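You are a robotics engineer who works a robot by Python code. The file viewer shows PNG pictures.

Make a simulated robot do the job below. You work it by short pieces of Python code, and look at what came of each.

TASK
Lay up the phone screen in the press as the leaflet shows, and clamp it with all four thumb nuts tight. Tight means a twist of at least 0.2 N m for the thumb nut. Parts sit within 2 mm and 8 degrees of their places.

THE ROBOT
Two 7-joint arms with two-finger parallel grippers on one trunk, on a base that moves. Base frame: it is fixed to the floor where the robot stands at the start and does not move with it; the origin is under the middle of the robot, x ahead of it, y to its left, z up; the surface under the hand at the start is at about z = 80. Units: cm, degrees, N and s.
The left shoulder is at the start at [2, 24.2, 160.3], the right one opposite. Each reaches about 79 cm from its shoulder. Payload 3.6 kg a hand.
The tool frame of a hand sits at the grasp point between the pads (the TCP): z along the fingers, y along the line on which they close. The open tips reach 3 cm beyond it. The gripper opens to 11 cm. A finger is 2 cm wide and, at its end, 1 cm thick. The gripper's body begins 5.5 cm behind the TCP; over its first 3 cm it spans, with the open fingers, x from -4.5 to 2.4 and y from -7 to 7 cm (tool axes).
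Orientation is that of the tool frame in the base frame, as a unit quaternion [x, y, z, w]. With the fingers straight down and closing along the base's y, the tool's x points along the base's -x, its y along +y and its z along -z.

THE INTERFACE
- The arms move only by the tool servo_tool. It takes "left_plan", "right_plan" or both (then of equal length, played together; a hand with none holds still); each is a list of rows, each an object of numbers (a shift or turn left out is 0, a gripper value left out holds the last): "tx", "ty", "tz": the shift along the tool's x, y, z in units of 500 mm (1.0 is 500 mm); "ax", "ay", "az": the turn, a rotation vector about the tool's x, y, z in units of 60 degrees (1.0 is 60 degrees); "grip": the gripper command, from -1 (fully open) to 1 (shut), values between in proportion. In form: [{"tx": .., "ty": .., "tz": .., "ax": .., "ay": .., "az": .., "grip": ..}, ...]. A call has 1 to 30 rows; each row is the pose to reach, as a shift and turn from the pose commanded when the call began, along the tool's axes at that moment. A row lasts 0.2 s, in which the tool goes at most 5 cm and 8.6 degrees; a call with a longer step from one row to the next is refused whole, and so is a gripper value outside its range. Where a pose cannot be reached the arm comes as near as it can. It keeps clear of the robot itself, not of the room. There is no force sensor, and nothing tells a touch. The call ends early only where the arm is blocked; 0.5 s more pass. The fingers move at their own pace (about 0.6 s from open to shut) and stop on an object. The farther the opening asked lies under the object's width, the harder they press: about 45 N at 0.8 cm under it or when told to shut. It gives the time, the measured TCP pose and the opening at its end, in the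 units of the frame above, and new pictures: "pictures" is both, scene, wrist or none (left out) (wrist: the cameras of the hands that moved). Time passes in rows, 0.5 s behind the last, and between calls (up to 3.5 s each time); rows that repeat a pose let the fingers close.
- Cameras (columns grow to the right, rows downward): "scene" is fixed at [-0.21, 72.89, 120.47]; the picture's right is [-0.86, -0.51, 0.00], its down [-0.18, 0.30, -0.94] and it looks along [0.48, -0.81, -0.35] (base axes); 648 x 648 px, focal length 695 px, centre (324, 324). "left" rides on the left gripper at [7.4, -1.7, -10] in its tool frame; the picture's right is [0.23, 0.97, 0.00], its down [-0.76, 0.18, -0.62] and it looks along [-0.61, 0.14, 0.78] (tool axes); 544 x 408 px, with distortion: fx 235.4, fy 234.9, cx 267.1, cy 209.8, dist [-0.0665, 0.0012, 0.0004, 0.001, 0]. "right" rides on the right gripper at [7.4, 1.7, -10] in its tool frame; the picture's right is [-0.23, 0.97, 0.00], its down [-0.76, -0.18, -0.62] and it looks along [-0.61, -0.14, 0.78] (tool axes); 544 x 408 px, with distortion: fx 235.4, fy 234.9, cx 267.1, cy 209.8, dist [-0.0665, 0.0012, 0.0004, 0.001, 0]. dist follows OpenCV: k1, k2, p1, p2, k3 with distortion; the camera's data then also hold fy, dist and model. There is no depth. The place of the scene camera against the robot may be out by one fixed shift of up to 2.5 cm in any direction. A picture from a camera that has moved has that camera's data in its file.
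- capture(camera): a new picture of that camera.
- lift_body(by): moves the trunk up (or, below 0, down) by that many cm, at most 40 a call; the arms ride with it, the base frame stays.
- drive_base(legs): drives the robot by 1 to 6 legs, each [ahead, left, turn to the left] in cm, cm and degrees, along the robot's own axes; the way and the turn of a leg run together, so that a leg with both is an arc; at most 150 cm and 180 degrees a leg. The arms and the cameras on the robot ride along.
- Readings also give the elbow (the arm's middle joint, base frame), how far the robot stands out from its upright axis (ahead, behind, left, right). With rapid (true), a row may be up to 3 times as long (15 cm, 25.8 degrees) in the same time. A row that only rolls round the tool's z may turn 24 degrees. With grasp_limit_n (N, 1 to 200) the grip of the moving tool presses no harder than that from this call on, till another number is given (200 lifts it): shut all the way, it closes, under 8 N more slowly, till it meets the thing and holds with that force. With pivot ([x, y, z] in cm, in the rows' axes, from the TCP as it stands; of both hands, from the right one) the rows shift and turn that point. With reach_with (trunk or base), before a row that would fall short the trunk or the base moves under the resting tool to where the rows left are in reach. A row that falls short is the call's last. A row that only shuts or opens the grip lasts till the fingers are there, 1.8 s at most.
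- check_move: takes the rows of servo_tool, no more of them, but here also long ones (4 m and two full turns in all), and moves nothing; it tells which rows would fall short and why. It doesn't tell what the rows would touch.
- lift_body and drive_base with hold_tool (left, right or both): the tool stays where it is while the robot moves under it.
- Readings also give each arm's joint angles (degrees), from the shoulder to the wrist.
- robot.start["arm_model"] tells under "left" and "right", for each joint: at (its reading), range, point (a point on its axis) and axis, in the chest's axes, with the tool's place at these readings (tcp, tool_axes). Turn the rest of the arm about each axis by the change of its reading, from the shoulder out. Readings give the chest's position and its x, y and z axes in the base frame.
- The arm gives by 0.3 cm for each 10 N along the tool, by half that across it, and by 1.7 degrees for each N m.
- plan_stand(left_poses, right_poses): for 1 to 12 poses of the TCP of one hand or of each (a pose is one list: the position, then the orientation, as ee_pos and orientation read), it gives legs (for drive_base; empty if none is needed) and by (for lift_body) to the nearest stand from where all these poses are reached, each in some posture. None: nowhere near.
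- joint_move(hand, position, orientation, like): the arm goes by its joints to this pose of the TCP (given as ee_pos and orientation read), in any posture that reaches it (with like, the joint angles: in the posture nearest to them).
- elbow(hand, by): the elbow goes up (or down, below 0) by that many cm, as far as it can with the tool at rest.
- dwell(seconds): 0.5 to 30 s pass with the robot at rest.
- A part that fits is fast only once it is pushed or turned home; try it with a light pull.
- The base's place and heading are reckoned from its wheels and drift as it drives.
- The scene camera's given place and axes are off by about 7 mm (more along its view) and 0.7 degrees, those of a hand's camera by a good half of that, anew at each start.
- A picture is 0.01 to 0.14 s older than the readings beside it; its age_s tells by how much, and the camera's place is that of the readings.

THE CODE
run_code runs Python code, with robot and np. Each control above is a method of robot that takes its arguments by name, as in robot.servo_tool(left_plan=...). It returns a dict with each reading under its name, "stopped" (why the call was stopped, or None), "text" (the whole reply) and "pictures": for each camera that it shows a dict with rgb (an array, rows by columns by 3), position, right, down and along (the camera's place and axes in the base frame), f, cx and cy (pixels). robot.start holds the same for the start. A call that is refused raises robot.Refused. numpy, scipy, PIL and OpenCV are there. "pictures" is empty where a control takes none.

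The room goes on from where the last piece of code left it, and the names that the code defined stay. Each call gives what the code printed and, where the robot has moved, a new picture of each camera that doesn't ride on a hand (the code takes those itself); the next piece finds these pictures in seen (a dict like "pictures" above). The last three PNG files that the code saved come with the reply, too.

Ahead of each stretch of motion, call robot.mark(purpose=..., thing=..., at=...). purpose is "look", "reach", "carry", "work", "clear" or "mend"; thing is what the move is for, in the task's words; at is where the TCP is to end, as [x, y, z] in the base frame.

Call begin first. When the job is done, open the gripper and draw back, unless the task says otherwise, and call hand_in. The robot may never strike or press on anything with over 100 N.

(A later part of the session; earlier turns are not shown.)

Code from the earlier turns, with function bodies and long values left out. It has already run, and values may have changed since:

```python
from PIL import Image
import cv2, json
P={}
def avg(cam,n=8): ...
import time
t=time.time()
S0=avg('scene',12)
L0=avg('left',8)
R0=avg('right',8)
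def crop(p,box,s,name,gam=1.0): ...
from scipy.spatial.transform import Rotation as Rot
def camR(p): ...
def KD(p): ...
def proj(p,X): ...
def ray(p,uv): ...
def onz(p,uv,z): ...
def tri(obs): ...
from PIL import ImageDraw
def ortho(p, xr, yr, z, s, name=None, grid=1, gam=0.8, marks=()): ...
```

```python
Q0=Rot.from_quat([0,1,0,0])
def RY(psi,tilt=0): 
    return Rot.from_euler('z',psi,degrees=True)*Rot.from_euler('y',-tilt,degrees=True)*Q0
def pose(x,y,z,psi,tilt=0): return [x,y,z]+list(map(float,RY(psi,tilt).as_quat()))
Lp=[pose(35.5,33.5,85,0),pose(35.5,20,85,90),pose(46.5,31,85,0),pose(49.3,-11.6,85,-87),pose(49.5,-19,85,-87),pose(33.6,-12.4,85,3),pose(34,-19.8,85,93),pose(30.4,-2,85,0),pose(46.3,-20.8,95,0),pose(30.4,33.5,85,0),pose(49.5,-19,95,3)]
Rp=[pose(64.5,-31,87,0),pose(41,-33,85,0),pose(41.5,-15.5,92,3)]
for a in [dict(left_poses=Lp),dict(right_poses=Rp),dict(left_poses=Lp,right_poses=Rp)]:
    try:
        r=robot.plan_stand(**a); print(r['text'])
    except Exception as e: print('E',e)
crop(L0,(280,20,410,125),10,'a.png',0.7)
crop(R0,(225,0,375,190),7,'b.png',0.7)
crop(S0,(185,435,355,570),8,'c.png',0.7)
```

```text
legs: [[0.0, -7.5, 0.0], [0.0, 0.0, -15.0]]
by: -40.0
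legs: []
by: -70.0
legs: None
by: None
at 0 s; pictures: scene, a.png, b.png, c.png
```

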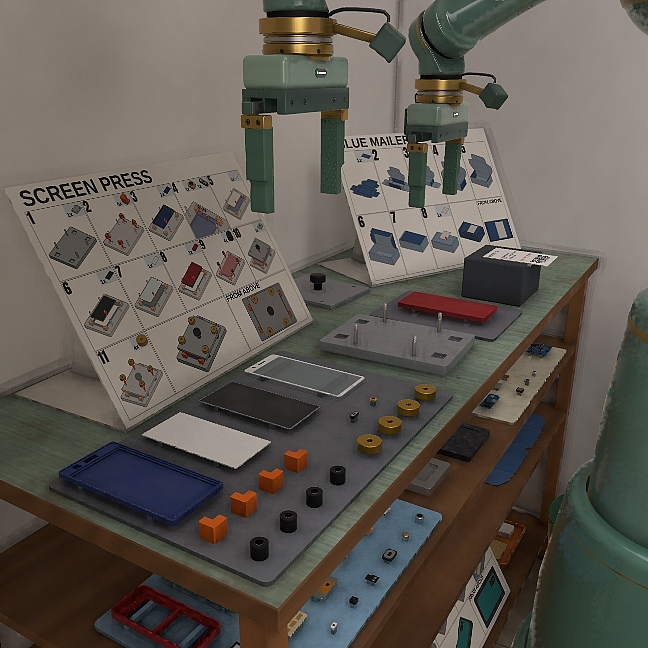

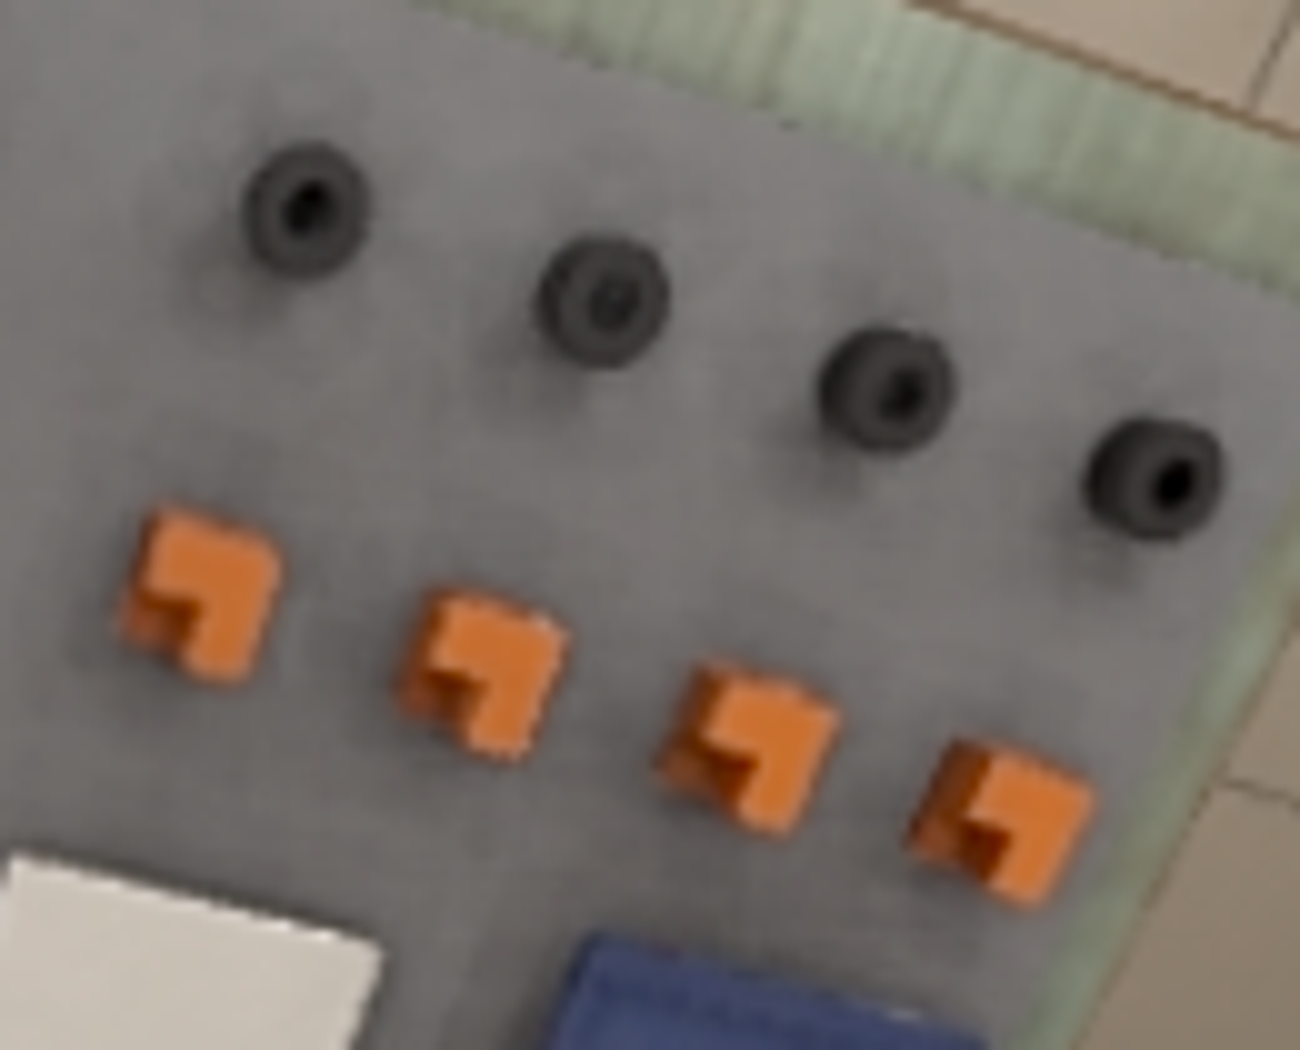

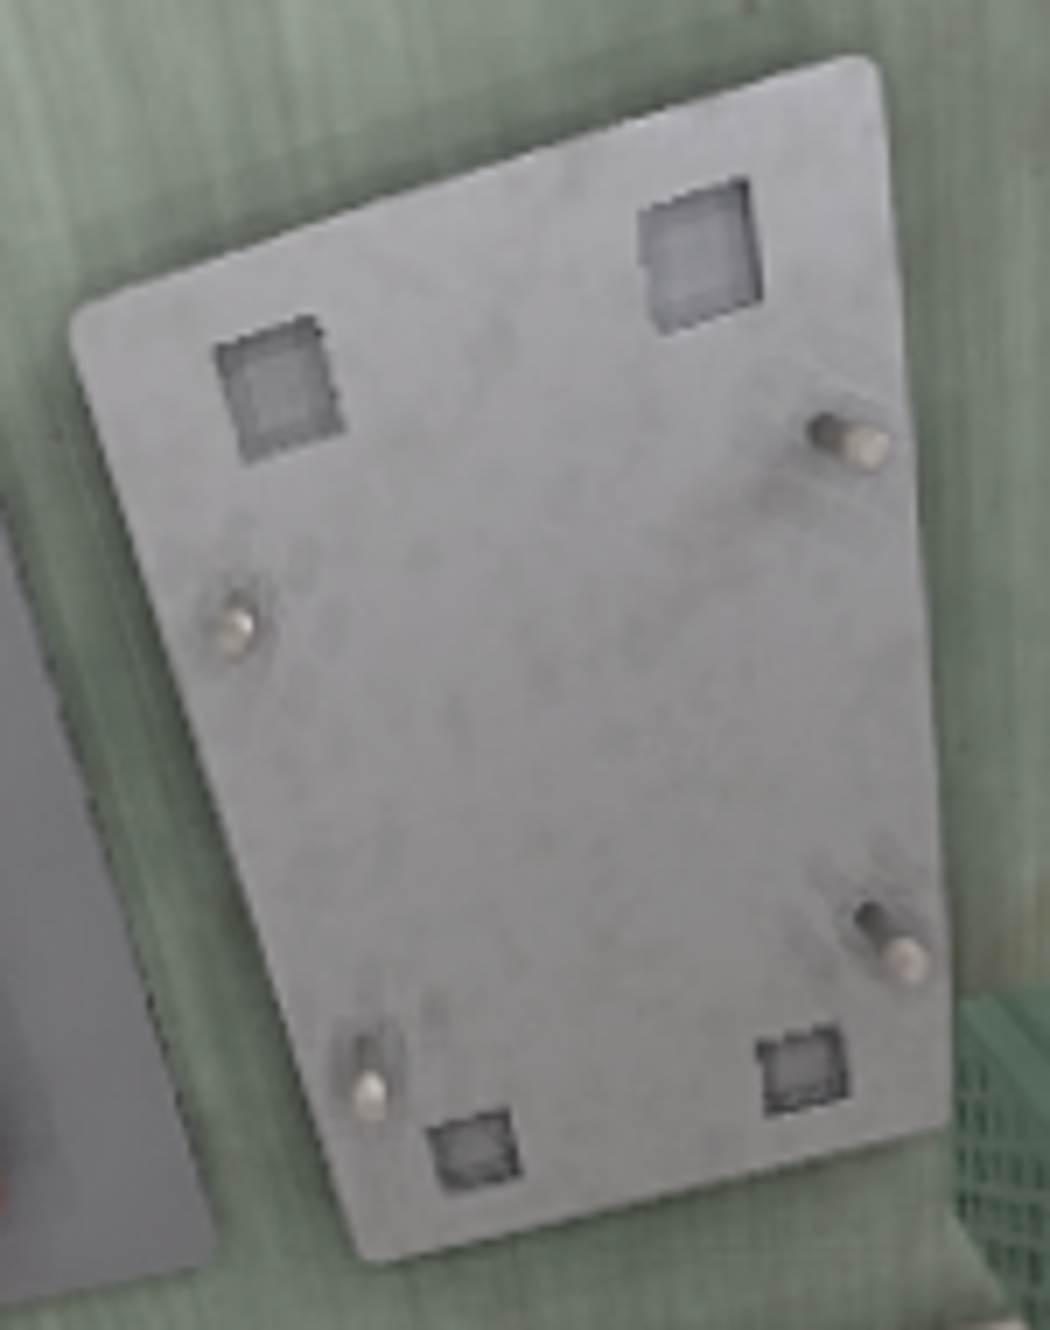

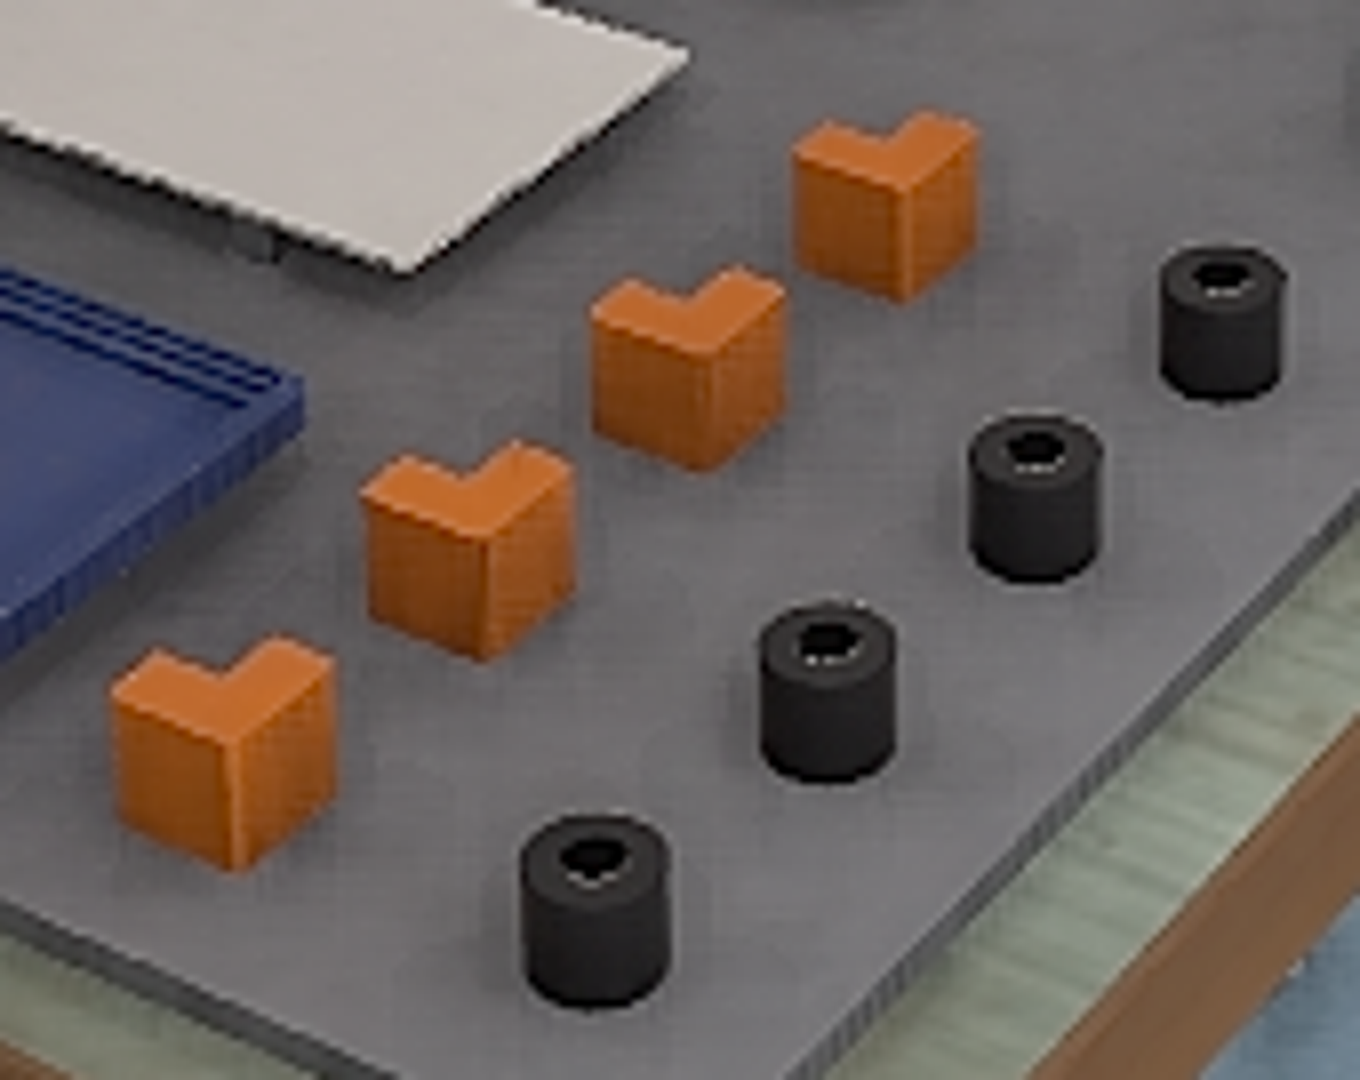

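```python
AM=robot.start['arm_model']
def rotm(a,t):
    x,y,z=a; K=np.array([[0,-z,y],[z,0,-x],[-y,x,0]]); return np.eye(3)+np.sin(t)*K+(1-np.cos(t))*K@K
class Arm:
    def __init__(s,h):
        m=AM[h]; s.at=np.array(m['at']); s.rng=np.array(m['range']); s.pt=np.array(m['point']); s.ax=np.array(m['axis']); s.ax/=np.linalg.norm(s.ax,axis=1,keepdims=True)
        s.tcp=np.array(m['tcp']); s.R0=np.array(m['tool_axes']).T
    def fk(s,q):
        R=np.eye(3); t=np.zeros(3); ax=[];pt=[]
        for i in range(7):
            ax.append(R@s.ax[i]); pt.append(R@s.pt[i]+t)
            Ri=rotm(s.ax[i],np.radians(q[i]-s.at[i])); t=t+R@(s.pt[i]-Ri@s.pt[i]); R=R@Ri
        return R@s.tcp+t,R@s.R0,np.array(ax),np.array(pt)
    def ik(s,p,Rt,q0,it=60,cen=0.3):
        q=np.array(q0,float); mid=s.rng.mean(1); half=(s.rng[:,1]-s.rng[:,0])/2
        for k in range(it):
            x,R,ax,pt=s.fk(q); e=np.r_[(p-x),20*Rot.from_matrix(Rt@R.T).as_rotvec()]
            J=np.vstack([np.cross(ax,x-pt).T,20*ax.T]); Jp=J.T@np.linalg.inv(J@J.T+0.5*np.eye(6))
            u=(q-mid)/half; g=-cen*u**5 if k<it-10 else 0*u
            dq=np.degrees(Jp@e+(np.eye(7)-Jp@J)@g); dq*=min(1,15/np.abs(dq).max()) if np.abs(dq).max()>0 else 1
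            q=np.clip(q+dq,s.rng[:,0]+1,s.rng[:,1]-1)
        x,R,ax,pt=s.fk(q); e=np.r_[(p-x),20*Rot.from_matrix(Rt@R.T).as_rotvec()]
        return q,np.linalg.norm(e),pt
AL,AR=Arm('left'),Arm('right')
def test(arm,stand,poses,q0=None,verbose=True):
    bx,by,hd,cz=stand; Rc=Rot.from_euler('z',hd,degrees=True).as_matrix(); c=np.array([bx,by,cz]); out=[]
    for P_ in poses:
        p=Rc.T@(np.array(P_[:3])-c); Rt=Rc.T@RY(*P_[3:]).as_matrix()
        q,e,pt=arm.ik(p,Rt,arm.at if q0 is None else q0)
        out.append(e)
        if verbose: print(P_,np.round(q),round(e,2),'elbow',np.round(Rc@pt[3]+c))
    return out
LP=[(35.5,33.5,84,0),(35.5,29,84,0),(46.5,31,84,0),(49.3,-11.6,84,-87),(49.5,-19,84,-87),(33.6,-12.4,84,3),(34,-19.8,84,93),(30.4,-2,84,0),(46.3,-20.8,95,0),(30.4,33.5,84,0),(49.5,-19,95,3),(37.3,-21.2,88,0)]
for st in [(0,-7,-15,120),(0,-12,-15,120),(0,-16,0,120),(0,-12,-15,128)]:
    print(st); test(AL,st,LP)
```

```text
(0, -7, -15, 120)
(35.5, 33.5, 84, 0) [ -35.   57.   23.  116.   93. -107.   59.] 0.0 elbow [  8.  44. 105.]
(35.5, 29, 84, 0) [ -32.   66.   12.  121.   91. -100.   69.] 0.0 elbow [ 12.  45. 108.]
(46.5, 31, 84, 0) [  42.   -8.   66.   96.    6. -133.   -7.] 0.0 elbow [29.  9. 98.]
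(49.3, -11.6, 84, -87) [  60.   15.  -73.   71.   94. -106.   14.] 0.0 elbow [ 36.  14. 106.]
(49.5, -19, 84, -87) [  63.   -1.  -72.   51.   90. -104.    9.] 0.0 elbow [ 34.   5. 107.]
(33.6, -12.4, 84, 3) [   6.  -22.  -19.  104.   46. -159.   99.] 2.23 elbow [11.  2. 92.]
(34, -19.8, 84, 93) [  11.  -22.  -15.   91.   24. -145.  171.] 14.23 elbow [13.  2. 92.]
(30.4, -2, 84, 0) [  -7.  -22.   -9.  124.   41. -161.   78.] 2.95 elbow [ 4.  4. 91.]
(46.3, -20.8, 95, 0) [  42.  -22.    9.   79.   30. -163.   91.] 21.92 elbow [ 26.  -1. 100.]
(30.4, 33.5, 84, 0) [ -41.   45.   32.  125.   92. -116.   59.] 0.0 elbow [  3.  41. 103.]
(49.5, -19, 95, 3) [  72.    3.  -70.   62.  106. -121.  114.] 0.0 elbow [ 37.   7. 111.]
(37.3, -21.2, 88, 0) [  26.  -22.  -25.   83.   62. -161.  116.] 3.29 elbow [19. -0. 96.]
(0, -12, -15, 120)
(35.5, 33.5, 84, 0) [ -35.   52.   31.  110.   94. -111.   49.] 0.0 elbow [  7.  38. 104.]
(35.5, 29, 84, 0) [ -35.   56.   24.  116.   93. -108.   58.] 0.0 elbow [  8.  38. 105.]
(46.5, 31, 84, 0) [  2.  69. -12.  90.  98. -98.  49.] 0.0 elbow [ 19.  38. 108.]
(49.3, -11.6, 84, -87) [  59.   24.  -73.   79.   96. -106.   14.] 0.0 elbow [ 36.  14. 106.]
(49.5, -19, 84, -87) [  61.   10.  -73.   65.   93. -106.   13.] 0.0 elbow [ 36.   6. 106.]
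(33.6, -12.4, 84, 3) [   2.  -22.  -12.  112.   43. -160.   90.] 2.85 elbow [ 9. -2. 91.]
(34, -19.8, 84, 93) [   7.  -22.  -14.  100.   28. -149.  171.] 9.95 elbow [11. -3. 92.]
(30.4, -2, 84, 0) [  -8.  -22.    0.  130.   43. -162.   69.] 3.06 elbow [ 4. -0. 91.]
(46.3, -20.8, 95, 0) [  40.  -22.   15.   92.   18. -163.   78.] 24.49 elbow [25. -5. 99.]
(30.4, 33.5, 84, 0) [ -41.   42.   39.  118.   94. -118.   48.] 0.0 elbow [  2.  35. 102.]
(49.5, -19, 95, 3) [  44.  -22.   13.   79.   34. -163.   88.] 13.56 elbow [ 27.  -6. 101.]
(37.3, -21.2, 88, 0) [  17.  -22.  -13.   96.   45. -163.   99.] 9.4 elbow [16. -4. 93.]
(0, -16, 0, 120)
(35.5, 33.5, 84, 0) [ 11.  68. -22.  94.  98. -99.  42.] 0.0 elbow [  7.  37. 108.]
(35.5, 29, 84, 0) [  15.   67.  -29.  100.   97. -100.   51.] 0.0 elbow [  8.  36. 108.]
(46.5, 31, 84, 0) [  37.   47.  -29.   69.   90. -112.   39.] 0.0 elbow [ 18.  30. 104.]
(49.3, -11.6, 84, -87) [  62.    8.  -74.   64.   93. -106.   -1.] 0.0 elbow [ 30.  10. 106.]
(49.5, -19, 84, -87) [  64.   -7.  -75.   47.   91. -102.   -4.] 0.0 elbow [ 30.   2. 107.]
(33.6, -12.4, 84, 3) [   6.  -22.  -19.  104.   46. -159.   85.] 2.12 elbow [ 8. -4. 92.]
(34, -19.8, 84, 93) [   9.  -22.  -24.   93.   35. -150.  171.] 8.33 elbow [ 9. -5. 92.]
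(30.4, -2, 84, 0) [  -2.  -22.   -4.  121.   42. -162.   61.] 3.11 elbow [ 4. -4. 91.]
(46.3, -20.8, 95, 0) [  38.  -22.    8.   88.   16. -163.   73.] 31.13 elbow [22. -3. 99.]
(30.4, 33.5, 84, 0) [-12.  74.  -5. 104.  97. -91.  42.] 0.0 elbow [  3.  38. 111.]
(49.5, -19, 95, 3) [  77.   -2.  -79.   59.  110. -114.   99.] 0.0 elbow [ 32.   4. 113.]
(37.3, -21.2, 88, 0) [  20.  -22.  -24.   88.   54. -163.   99.] 8.31 elbow [14. -5. 94.]
(0, -12, -15, 128)
(35.5, 33.5, 84, 0) [ -27.   45.   21.   99.   80. -102.   38.] 0.0 elbow [  7.  35. 108.]
(35.5, 29, 84, 0) [-27.  48.  13. 105.  80. -99.  48.] 0.0 elbow [  8.  35. 109.]
(46.5, 31, 84, 0) [   3.   50.   -3.   79.   82. -101.   39.] 0.0 elbow [ 18.  33. 108.]
(49.3, -11.6, 84, -87) [  45.   16.  -60.   67.   78. -103.    2.] 0.0 elbow [ 32.  11. 108.]
(49.5, -19, 84, -87) [ 51.   3. -64.  50.  76. -97.  -1.] 0.0 elbow [ 32.   3. 110.]
(33.6, -12.4, 84, 3) [  19.   15.  -49.  101.   70. -128.  115.] 0.0 elbow [ 21.  13. 100.]
(34, -19.8, 84, 93) [   6.  -22.  -18.   88.   24. -126.  170.] 1.42 elbow [ 11.  -3. 100.]
(30.4, -2, 84, 0) [   2.   27.  -36.  118.   69. -128.  105.] 0.0 elbow [15. 22. 99.]
(46.3, -20.8, 95, 0) [  64.   11.  -76.   74.   99. -110.  111.] 0.0 elbow [ 36.   6. 115.]
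(30.4, 33.5, 84, 0) [ -33.   33.   31.  107.   77. -108.   35.] 0.0 elbow [  2.  32. 106.]
(49.5, -19, 95, 3) [  63.   11.  -71.   68.   97. -112.  107.] 0.0 elbow [ 36.   7. 115.]
(37.3, -21.2, 88, 0) [  49.   10.  -74.   85.   86. -112.  120.] 0.0 elbow [ 32.   7. 108.]
at 0 s; pictures: none, as the robot has not moved
```

```python
for x in [50,56,60,63,66,70,75]:
    r=robot.plan_stand(right_poses=[pose(x,-24.2,84,0)]); print(x,r['text'].replace('\n',' '))
for ps in [[pose(64.5,-31,86,0)],[pose(64.5,-31,86,0),pose(64.5,-31,92,0)],[pose(64.5,-31,86,0,20),pose(41.5,-15.5,92,3,20)]]:
    print(robot.plan_stand(right_poses=ps)['text'].replace('\n',' '), '|', robot.plan_stand(left_poses=ps)['text'].replace('\n',' '))
crop(R0,(0,0,220,100),6,'a.png',0.5)
for z in [0,20,40]:
    print(z,onz(R0,[(62,2),(70,30),(85,38),(140,10),(130,2)],z).round())
crop(S0,(420,280,648,648),3.5,'b.png',0.5)
```

```text
50 legs: [] by: -40.0
56 legs: [] by: -50.0
60 legs: [] by: -60.0
63 legs: [] by: -60.0
66 legs: [] by: -70.0
70 legs: [[0.0, 0.0, 30.0]] by: -60.0
75 legs: [[0.0, -7.5, 0.0], [0.0, 0.0, 30.0]] by: -60.0
legs: [] by: -70.0 | legs: [[0.0, 0.0, -60.0]] by: -60.0
legs: [[0.0, 0.0, 15.0]] by: -60.0 | legs: [[0.0, -7.5, 0.0], [0.0, 0.0, -60.0]] by: -50.0
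legs: [] by: -50.0 | legs: [[0.0, -7.5, 0.0], [0.0, 0.0, -30.0]] by: -60.0
0 [[ -1. -95.   0.]
 [  9. -98.   0.]
 [ 14. -93.   0.]
 [ 12. -65.   0.]
 [  8. -68.   0.]]
20 [[  5. -82.  20.]
 [ 13. -84.  20.]
 [ 17. -80.  20.]
 [ 15. -57.  20.]
 [ 12. -59.  20.]]
40 [[ 10. -69.  40.]
 [ 17. -70.  40.]
 [ 20. -67.  40.]
 [ 19. -49.  40.]
 [ 16. -51.  40.]]
at 0 s; pictures: scene, a.png, b.png
```

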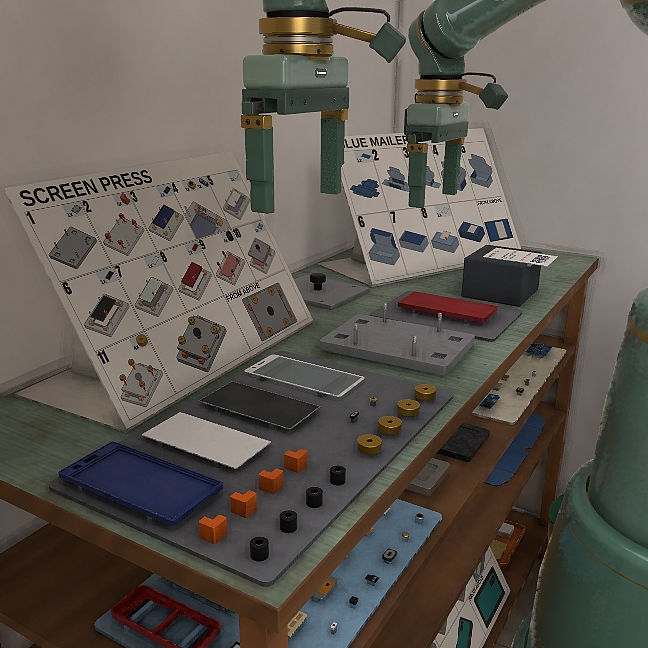

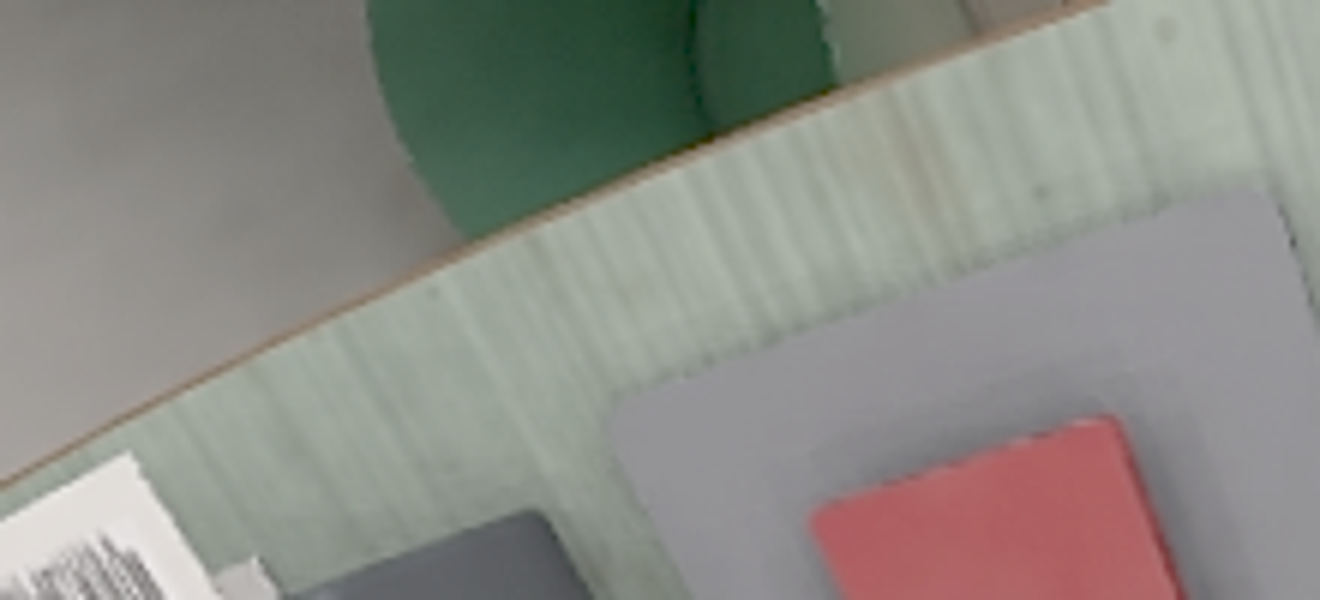

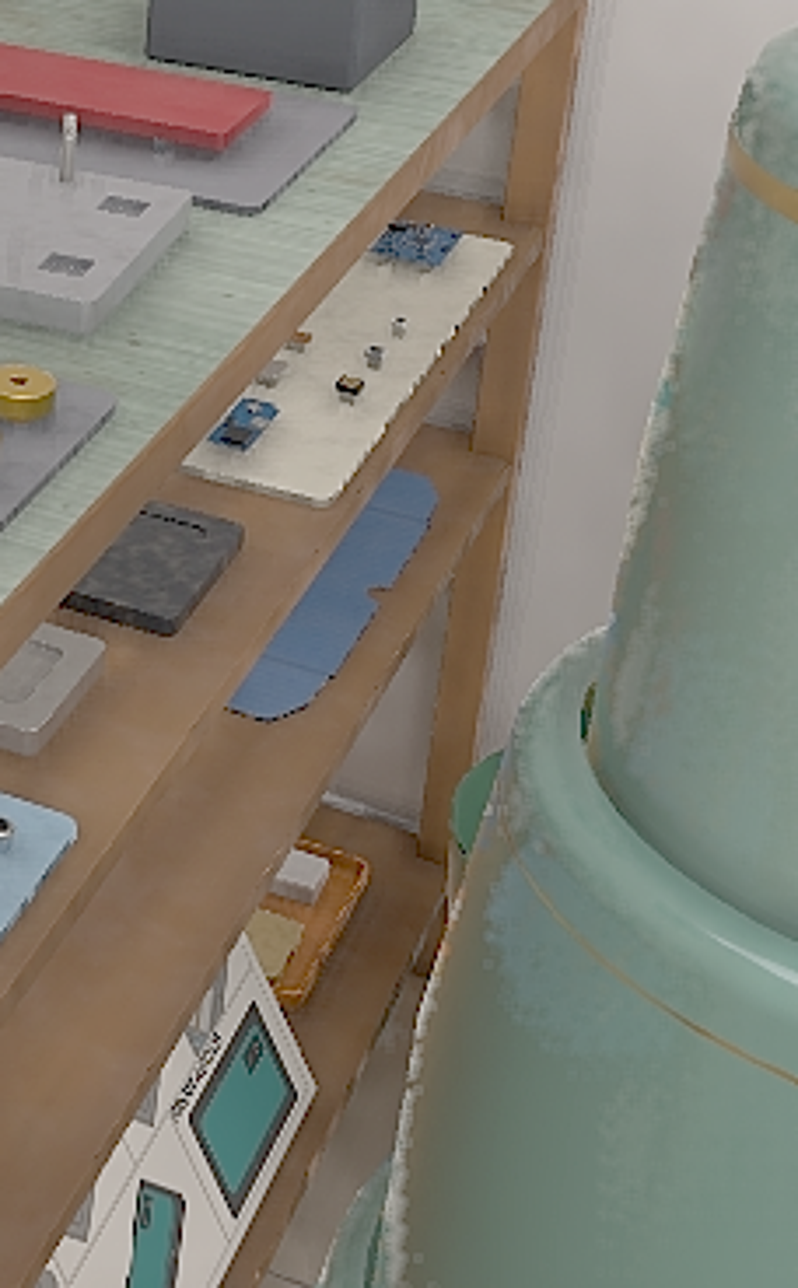

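```python
print('table corner',onz(S0,(598,258),80), onz(S0,(278,611),80))
print('leg foot',onz(S0,(541,557),0))
crop(S0,(380,130,648,420),4.5,'a.png',0.6)
crop(R0,(0,150,260,408),4,'b.png',0.6)
for uv in [(2,89),(0,200),(0,194)]: print(onz(R0,uv,80))
# floor/wall junction hints
print(onz(R0,(70,10),0))
RP=[(33,-42,100,0),(38.85,-35.6,104.5,0),(41,-33,84,0),(41.5,-15.5,86,3),(64.5,-31,86,0,25),(41.5,-15.5,92,0,25)]
test(AR,(0,-15,0,122),RP)
```

```text
table corner [ 24.05350271 -87.42807265  80.        ] [25.13174668 37.37745604 80.        ]
leg foot [ 27.01783709 -83.72214392   0.        ]
[ 27.30788224 -58.08357312  80.        ]
[ 43.59916596 -77.39516545  80.        ]
[ 42.42607993 -75.94488925  80.        ]
[ 2.68265656e+00 -9.34386143e+01 -1.42108547e-14]
(33, -42, 100, 0) [  84.   66.  -90.  129.  119. -106.   97.] 0.0 elbow [ 17. -66. 120.]
(38.85, -35.6, 104.5, 0) [  97.   49.  -96.  115.  128. -106.   99.] 0.0 elbow [ 25. -61. 125.]
(41, -33, 84, 0) [ 57.  38. -81.  98.  93. -99.  90.] 0.0 elbow [ 24. -56. 108.]
(41.5, -15.5, 86, 3) [  64.   10.  -87.   82.   97. -103.  101.] 0.0 elbow [ 30. -42. 109.]
(64.5, -31, 86, 0, 25) [ 63.  10. -65.  41.  64. -71.  51.] 0.0 elbow [ 30. -42. 109.]
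(41.5, -15.5, 92, 0, 25) [  65.   15.  -87.  104.   77. -112.  124.] 0.0 elbow [ 30. -44. 109.]
at 0 s; pictures: a.png, b.png
```

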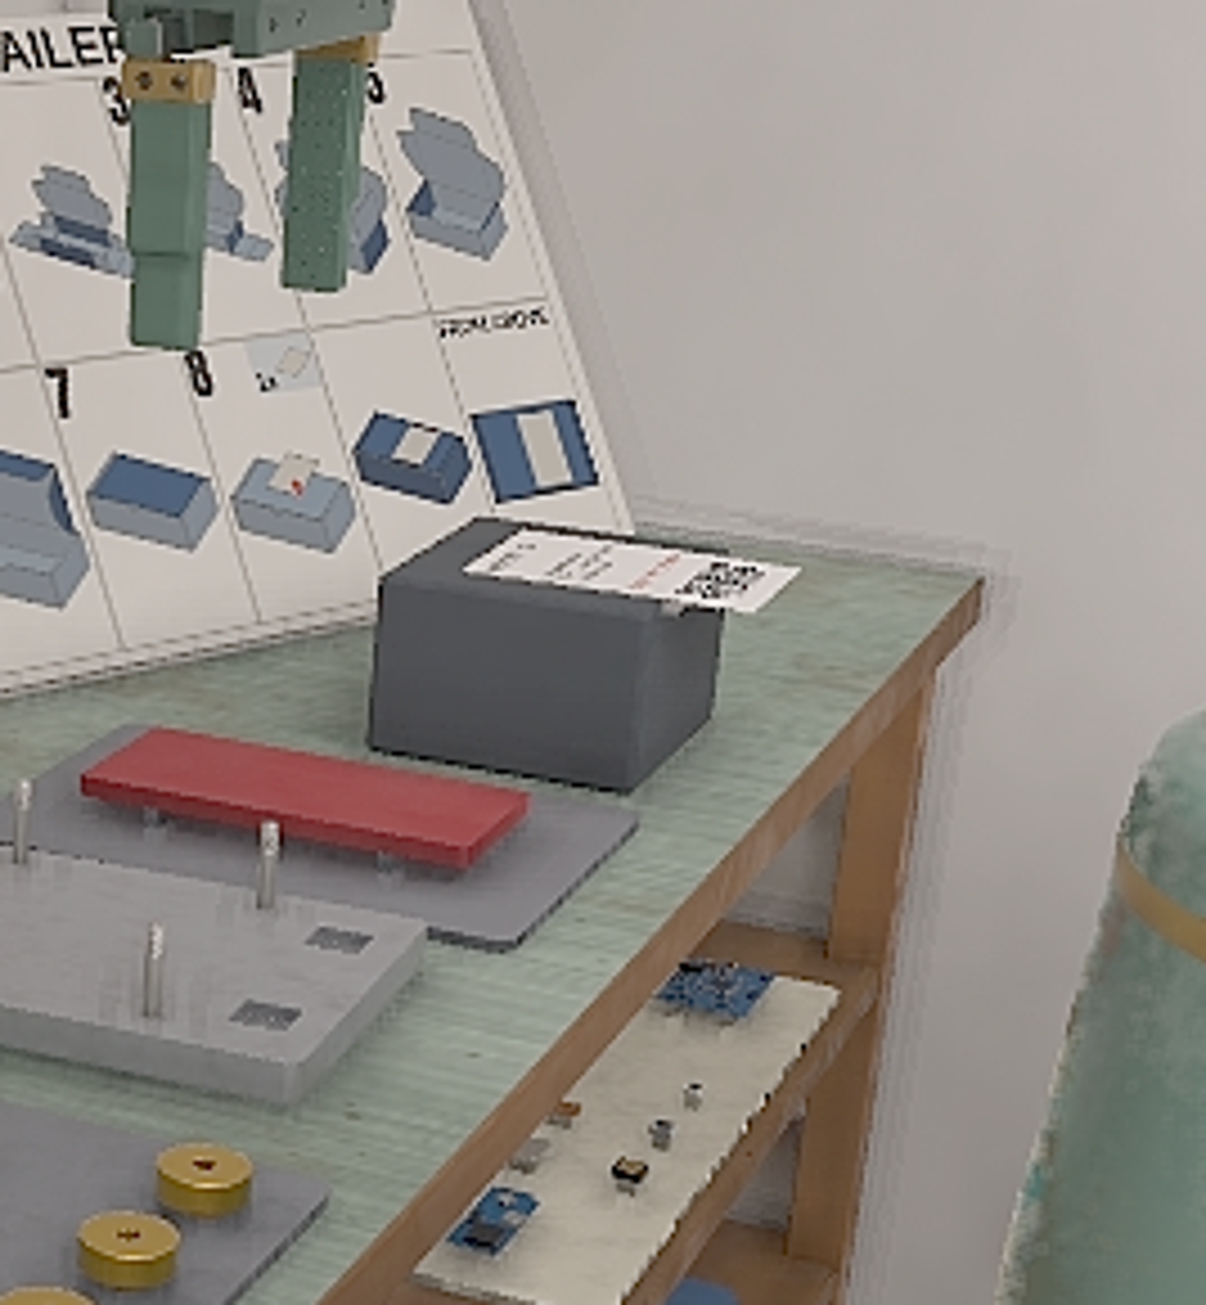

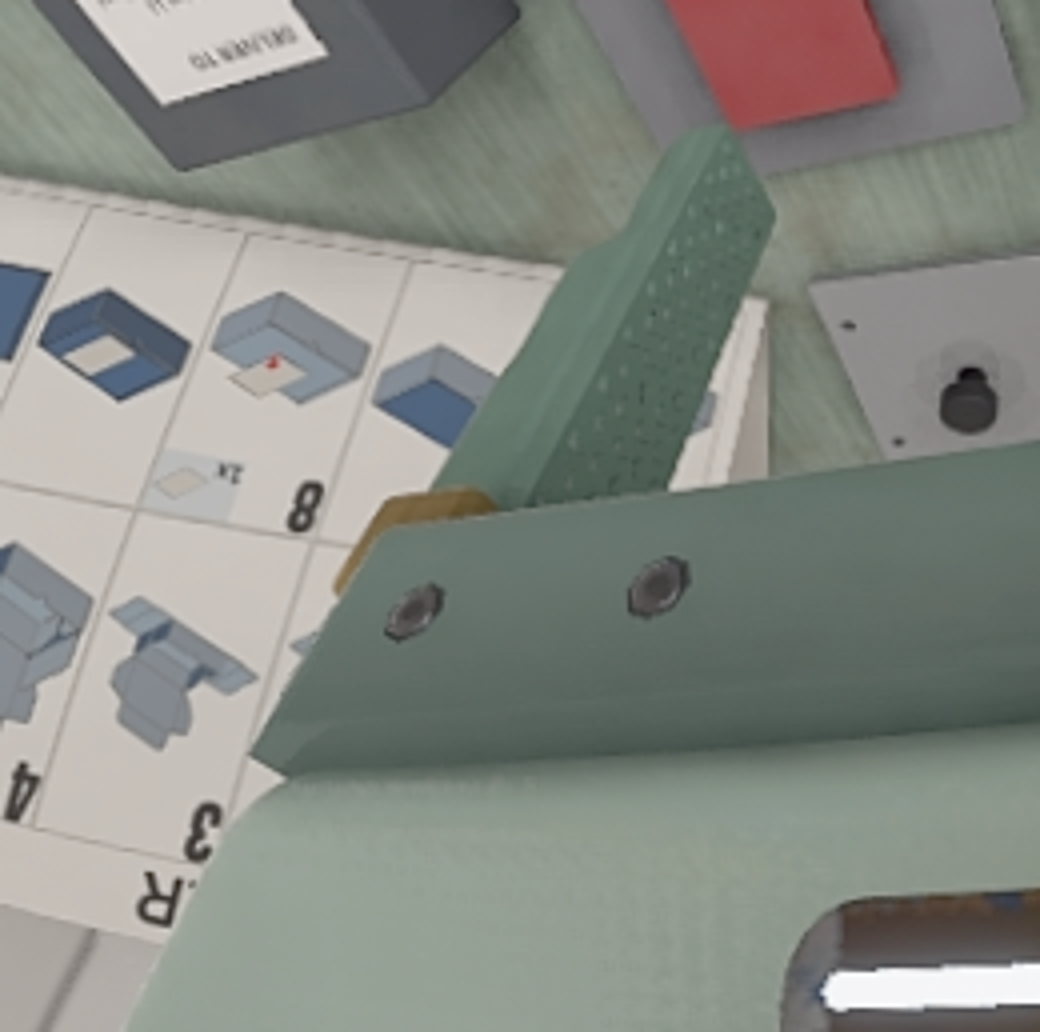

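```python
from scipy.spatial.transform import Slerp
C={'left':dict(p=np.array([38.14,15.64,110.02]),psi=0.,tilt=0.,w=11.),'right':dict(p=np.array([38.9,-20.63,104.58]),psi=0.,tilt=0.,w=11.)}
LOG=[]; PIC={}
def g_of(w): return float(np.clip(1-2*w/11.,-1,1))
def mkpath(h,wps,v=4.5,wv=8.0,blend=3.0,n=None,ease=True):
    """wps: list of dict(p,psi,tilt,w,v); returns states per row"""
    c=C[h]; S=[np.r_[c['p'],c['psi'],c['tilt'],c['w'],wps[0].get('v',v)]]
    for w_ in wps:
        s=S[-1].copy()
        if 'p' in w_: s[:3]=w_['p']
        if 'dp' in w_: s[:3]=s[:3]+np.array(w_['dp'])
        for i,k in ((3,'psi'),(4,'tilt'),(5,'w')):
            if k in w_: s[i]=w_[k]
        s[6]=w_.get('v',v); S.append(s)
    S=np.array(S); D=[]; cur=S[0].copy()
    for i in range(1,len(S)):
        a,b=S[i-1],S[i]; L=np.linalg.norm(b[:3]-a[:3])
        if i<len(S)-1:
            c2=S[i+1]; L2=np.linalg.norm(c2[:3]-b[:3]); bl=wps[i-1].get('blend',blend)
            f1=min(0.5,bl/max(L,1e-6)); f2=min(0.5,bl/max(L2,1e-6)); e=b+(a-b)*f1; nx=b+(c2-b)*f2
        else: e=b.copy()
        for t in np.linspace(0,1,40,endpoint=False): s=cur+(e-cur)*t; s[6]=b[6]; D.append(s)
        if i<len(S)-1:
            for t in np.linspace(0,1,30,endpoint=False):
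                s=(1-t)**2*e+2*t*(1-t)*b+t*t*nx; s[6]=b[6]*(1-t)+c2[6]*t; D.append(s)
            cur=nx
    D.append(S[-1]); D=np.array(D); d=np.diff(D,axis=0)
    cost=np.maximum(np.linalg.norm(d[:,:3],axis=1)/D[1:,6],np.hypot(d[:,3],d[:,4])/wv)+1e-9
    cost=np.maximum(cost,np.abs(d[:,5])/3.0)
    T=np.r_[0,np.cumsum(cost)]; tot=T[-1]
    N=n or max(1,int(np.ceil(tot+(1.0 if ease and tot>1.5 else 0)-1e-6)))
    wt=np.ones(N)
    if ease and N>=3: wt[0]=0.6; wt[-1]=0.4
    u=np.cumsum(wt)/wt.sum()*tot
    return np.stack([np.interp(u,T,D[:,k]) for k in range(6)],1)
def rows_of(h,st,grip=True):
    c=C[h]; R0_=RY(c['psi'],c['tilt']); rows=[]
    for s in st:
        t=R0_.inv().apply(s[:3]-c['p'])/50.; 
        if abs(s[4]-c['tilt'])<1e-9 and abs(c['tilt'])<1e-9: a=np.array([0,0,-(s[3]-c['psi'])/60.])
        else: a=np.degrees((R0_.inv()*RY(s[3],s[4])).as_rotvec())/60.
        r=dict(tx=t[0],ty=t[1],tz=t[2],ax=a[0],ay=a[1],az=a[2])
        if grip: r['grip']=g_of(s[5])
        rows.append({k:float(x) for k,x in r.items()})
    return rows
def yawtilt(q):
    M=Rot.from_quat(q).as_matrix(); return np.degrees(np.arctan2(-M[0,1],M[1,1])),M[:2,2]*57.3
def show(r,hs=('left',)):
    for h in hs:
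        y,t=yawtilt(r[h+'_orientation'])
        print(h,'t',r['time'],'cmd',np.round(C[h]['p'],2),round(C[h]['psi'],1),'err',np.round(np.array(r[h+'_ee_pos'])-C[h]['p'],2),'yaw',round(y,2),'lean',np.round(t,2),'w',r[h+'_width'],'q',r[h+'_joint angles'],'elb',r[h+'_elbow'],'chest',r['chest position'],'STOP '+str(r['stopped']) if r['stopped'] else '')
def play(sts,**kw):
    global LAST
    n=len(next(iter(sts.values())))
    for i in range(0,n,30):
        a={h+'_plan':rows_of(h,st[i:i+30]) for h,st in sts.items()}
        r=robot.servo_tool(**a,**kw); LAST=r
        for h,st in sts.items():
            s=st[i:i+30][-1]; C[h].update(p=s[:3].copy(),psi=float(s[3]),tilt=float(s[4]),w=float(s[5]))
        LOG.append((r,{h:dict(C[h]) for h in C}))
        if r['stopped']: print(r['text']); break
    show(r,tuple(sts)); return r
def go(h,wps,v=4.5,wv=8.0,blend=3.0,ease=True,**kw): return play({h:mkpath(h,wps,v,wv,blend,ease=ease)},**kw)
def chk(h,wps,**kw):
    st=mkpath(h,wps,**kw); st=st[np.unique(np.linspace(0,len(st)-1,min(30,len(st))).astype(int))]
    print(robot.check_move(**{h+'_plan':rows_of(h,st)})['text'])
def snap(name,cam='left',n=3):
    p=avg(cam,n); p['cam']=cam
    if cam!='scene':
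        p['cmd']=dict(C[cam]); p['read']={k:LAST[cam+'_'+k] for k in ('ee_pos','orientation','width','joint angles')}; p['chest']=(LAST['chest position'],LAST['chest axes'])
    PIC[name]=p; return p
LAST=robot.start
for nm,p,cam in (('L0',L0,'left'),('R0',R0,'right')):
    p['cam']=cam; p['cmd']=dict(C[cam]); p['read']={k:LAST[cam+'_'+k] for k in ('ee_pos','orientation','width','joint angles')}; p['chest']=(LAST['chest position'],LAST['chest axes']); PIC[nm]=p
robot.mark(purpose='reach',thing='corner block',at=[35.5,20.3,97])
a=mkpath('left',[dict(p=[35.5,20.3,97])],n=5); b=mkpath('right',[dict(p=[34,-30,100])],n=5)
r=play({'left':a,'right':b})
snap('L1')
r=robot.drive_base(legs=[[0,-15,0]],hold_tool='left'); LAST=r; print(r['text'])
```

```text
left t 1.6 cmd [35.5 20.3 97. ] 0.0 err [-0.11 -0.01  0.02] yaw -0.0 lean [0. 0.] w 10.99 q [10.7, 4.1, -16.9, 57.3, 29.9, -78.6, 35.2] elb [10.51, 25.63, 130.13] chest [0.15, -0.05, 160.27] 
right t 1.6 cmd [ 34. -30. 100.] 0.0 err [-0.01 -0.04  0.03] yaw -0.0 lean [-0.11  0.11] w 11.03 q [32.3, 39.6, -79.9, 70.2, 69.1, -59.4, 55.9] elb [16.21, -41.69, 138.47] chest [0.15, -0.05, 160.27] 
time: 12.7
left_ee_pos: [35.35, 19.93, 97.07]
left_orientation: [0.001, 1.0, 0.0, 0.0]
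left_width: 10.99
left_joint angles: [11.2, 15.4, -10.8, 54.1, 40.1, -75.3, 20.4]
left_elbow: [10.59, 18.72, 130.99]
right_ee_pos: [33.97, -43.26, 100.06]
right_orientation: [0.001, 1.0, 0.001, -0.001]
right_width: 11.03
right_joint angles: [32.3, 39.6, -80.0, 70.3, 69.0, -59.4, 56.0]
right_elbow: [16.28, -55.08, 138.7]
trunk travel left (down, up): [-71.6, 4.7]
robot x, y, heading: [0.19, -13.41, -0.0]
stands out: [40.5, 27.0, 40.2, 48.8]
chest position: [0.01, -13.21, 160.21]
chest axes: [[1.0, -0.0016, -0.001], [0.0016, 1.0, 0.0], [0.001, 0.0, 1.0]]
stopped in leg 1: the robot was blocked; the commanded pose is now the measured one
at 13 s; pictures: scene
```

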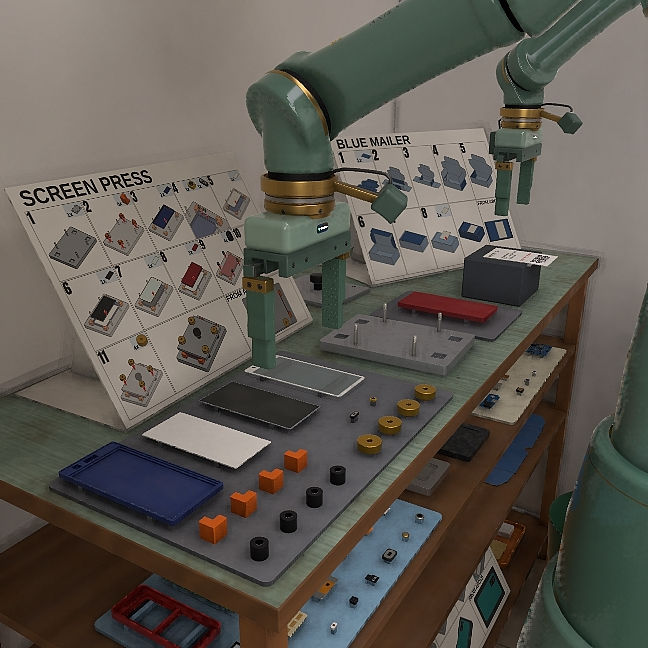

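```python
S1=snap('S1','scene',8)
C['left'].update(p=np.array(r['left_ee_pos'])); C['right'].update(p=np.array(r['right_ee_pos']))
snap('L2'); snap('R2','right')
d=np.abs(S1['f32']-S0['f32']).mean(2)
Image.fromarray(np.clip(d*8,0,255).astype(np.uint8)).resize((1296,1296)).save('a.png')
A=np.hstack([S0['rgb'][380:648,430:648],S1['rgb'][380:648,430:648]]); crop(A,(0,0,436,268),3.2,'b.png',0.5)
crop(PIC['R2'],(0,0,544,408),2,'c.png',0.7)
```

```text
at 13 s; pictures: a.png, b.png, c.png
```

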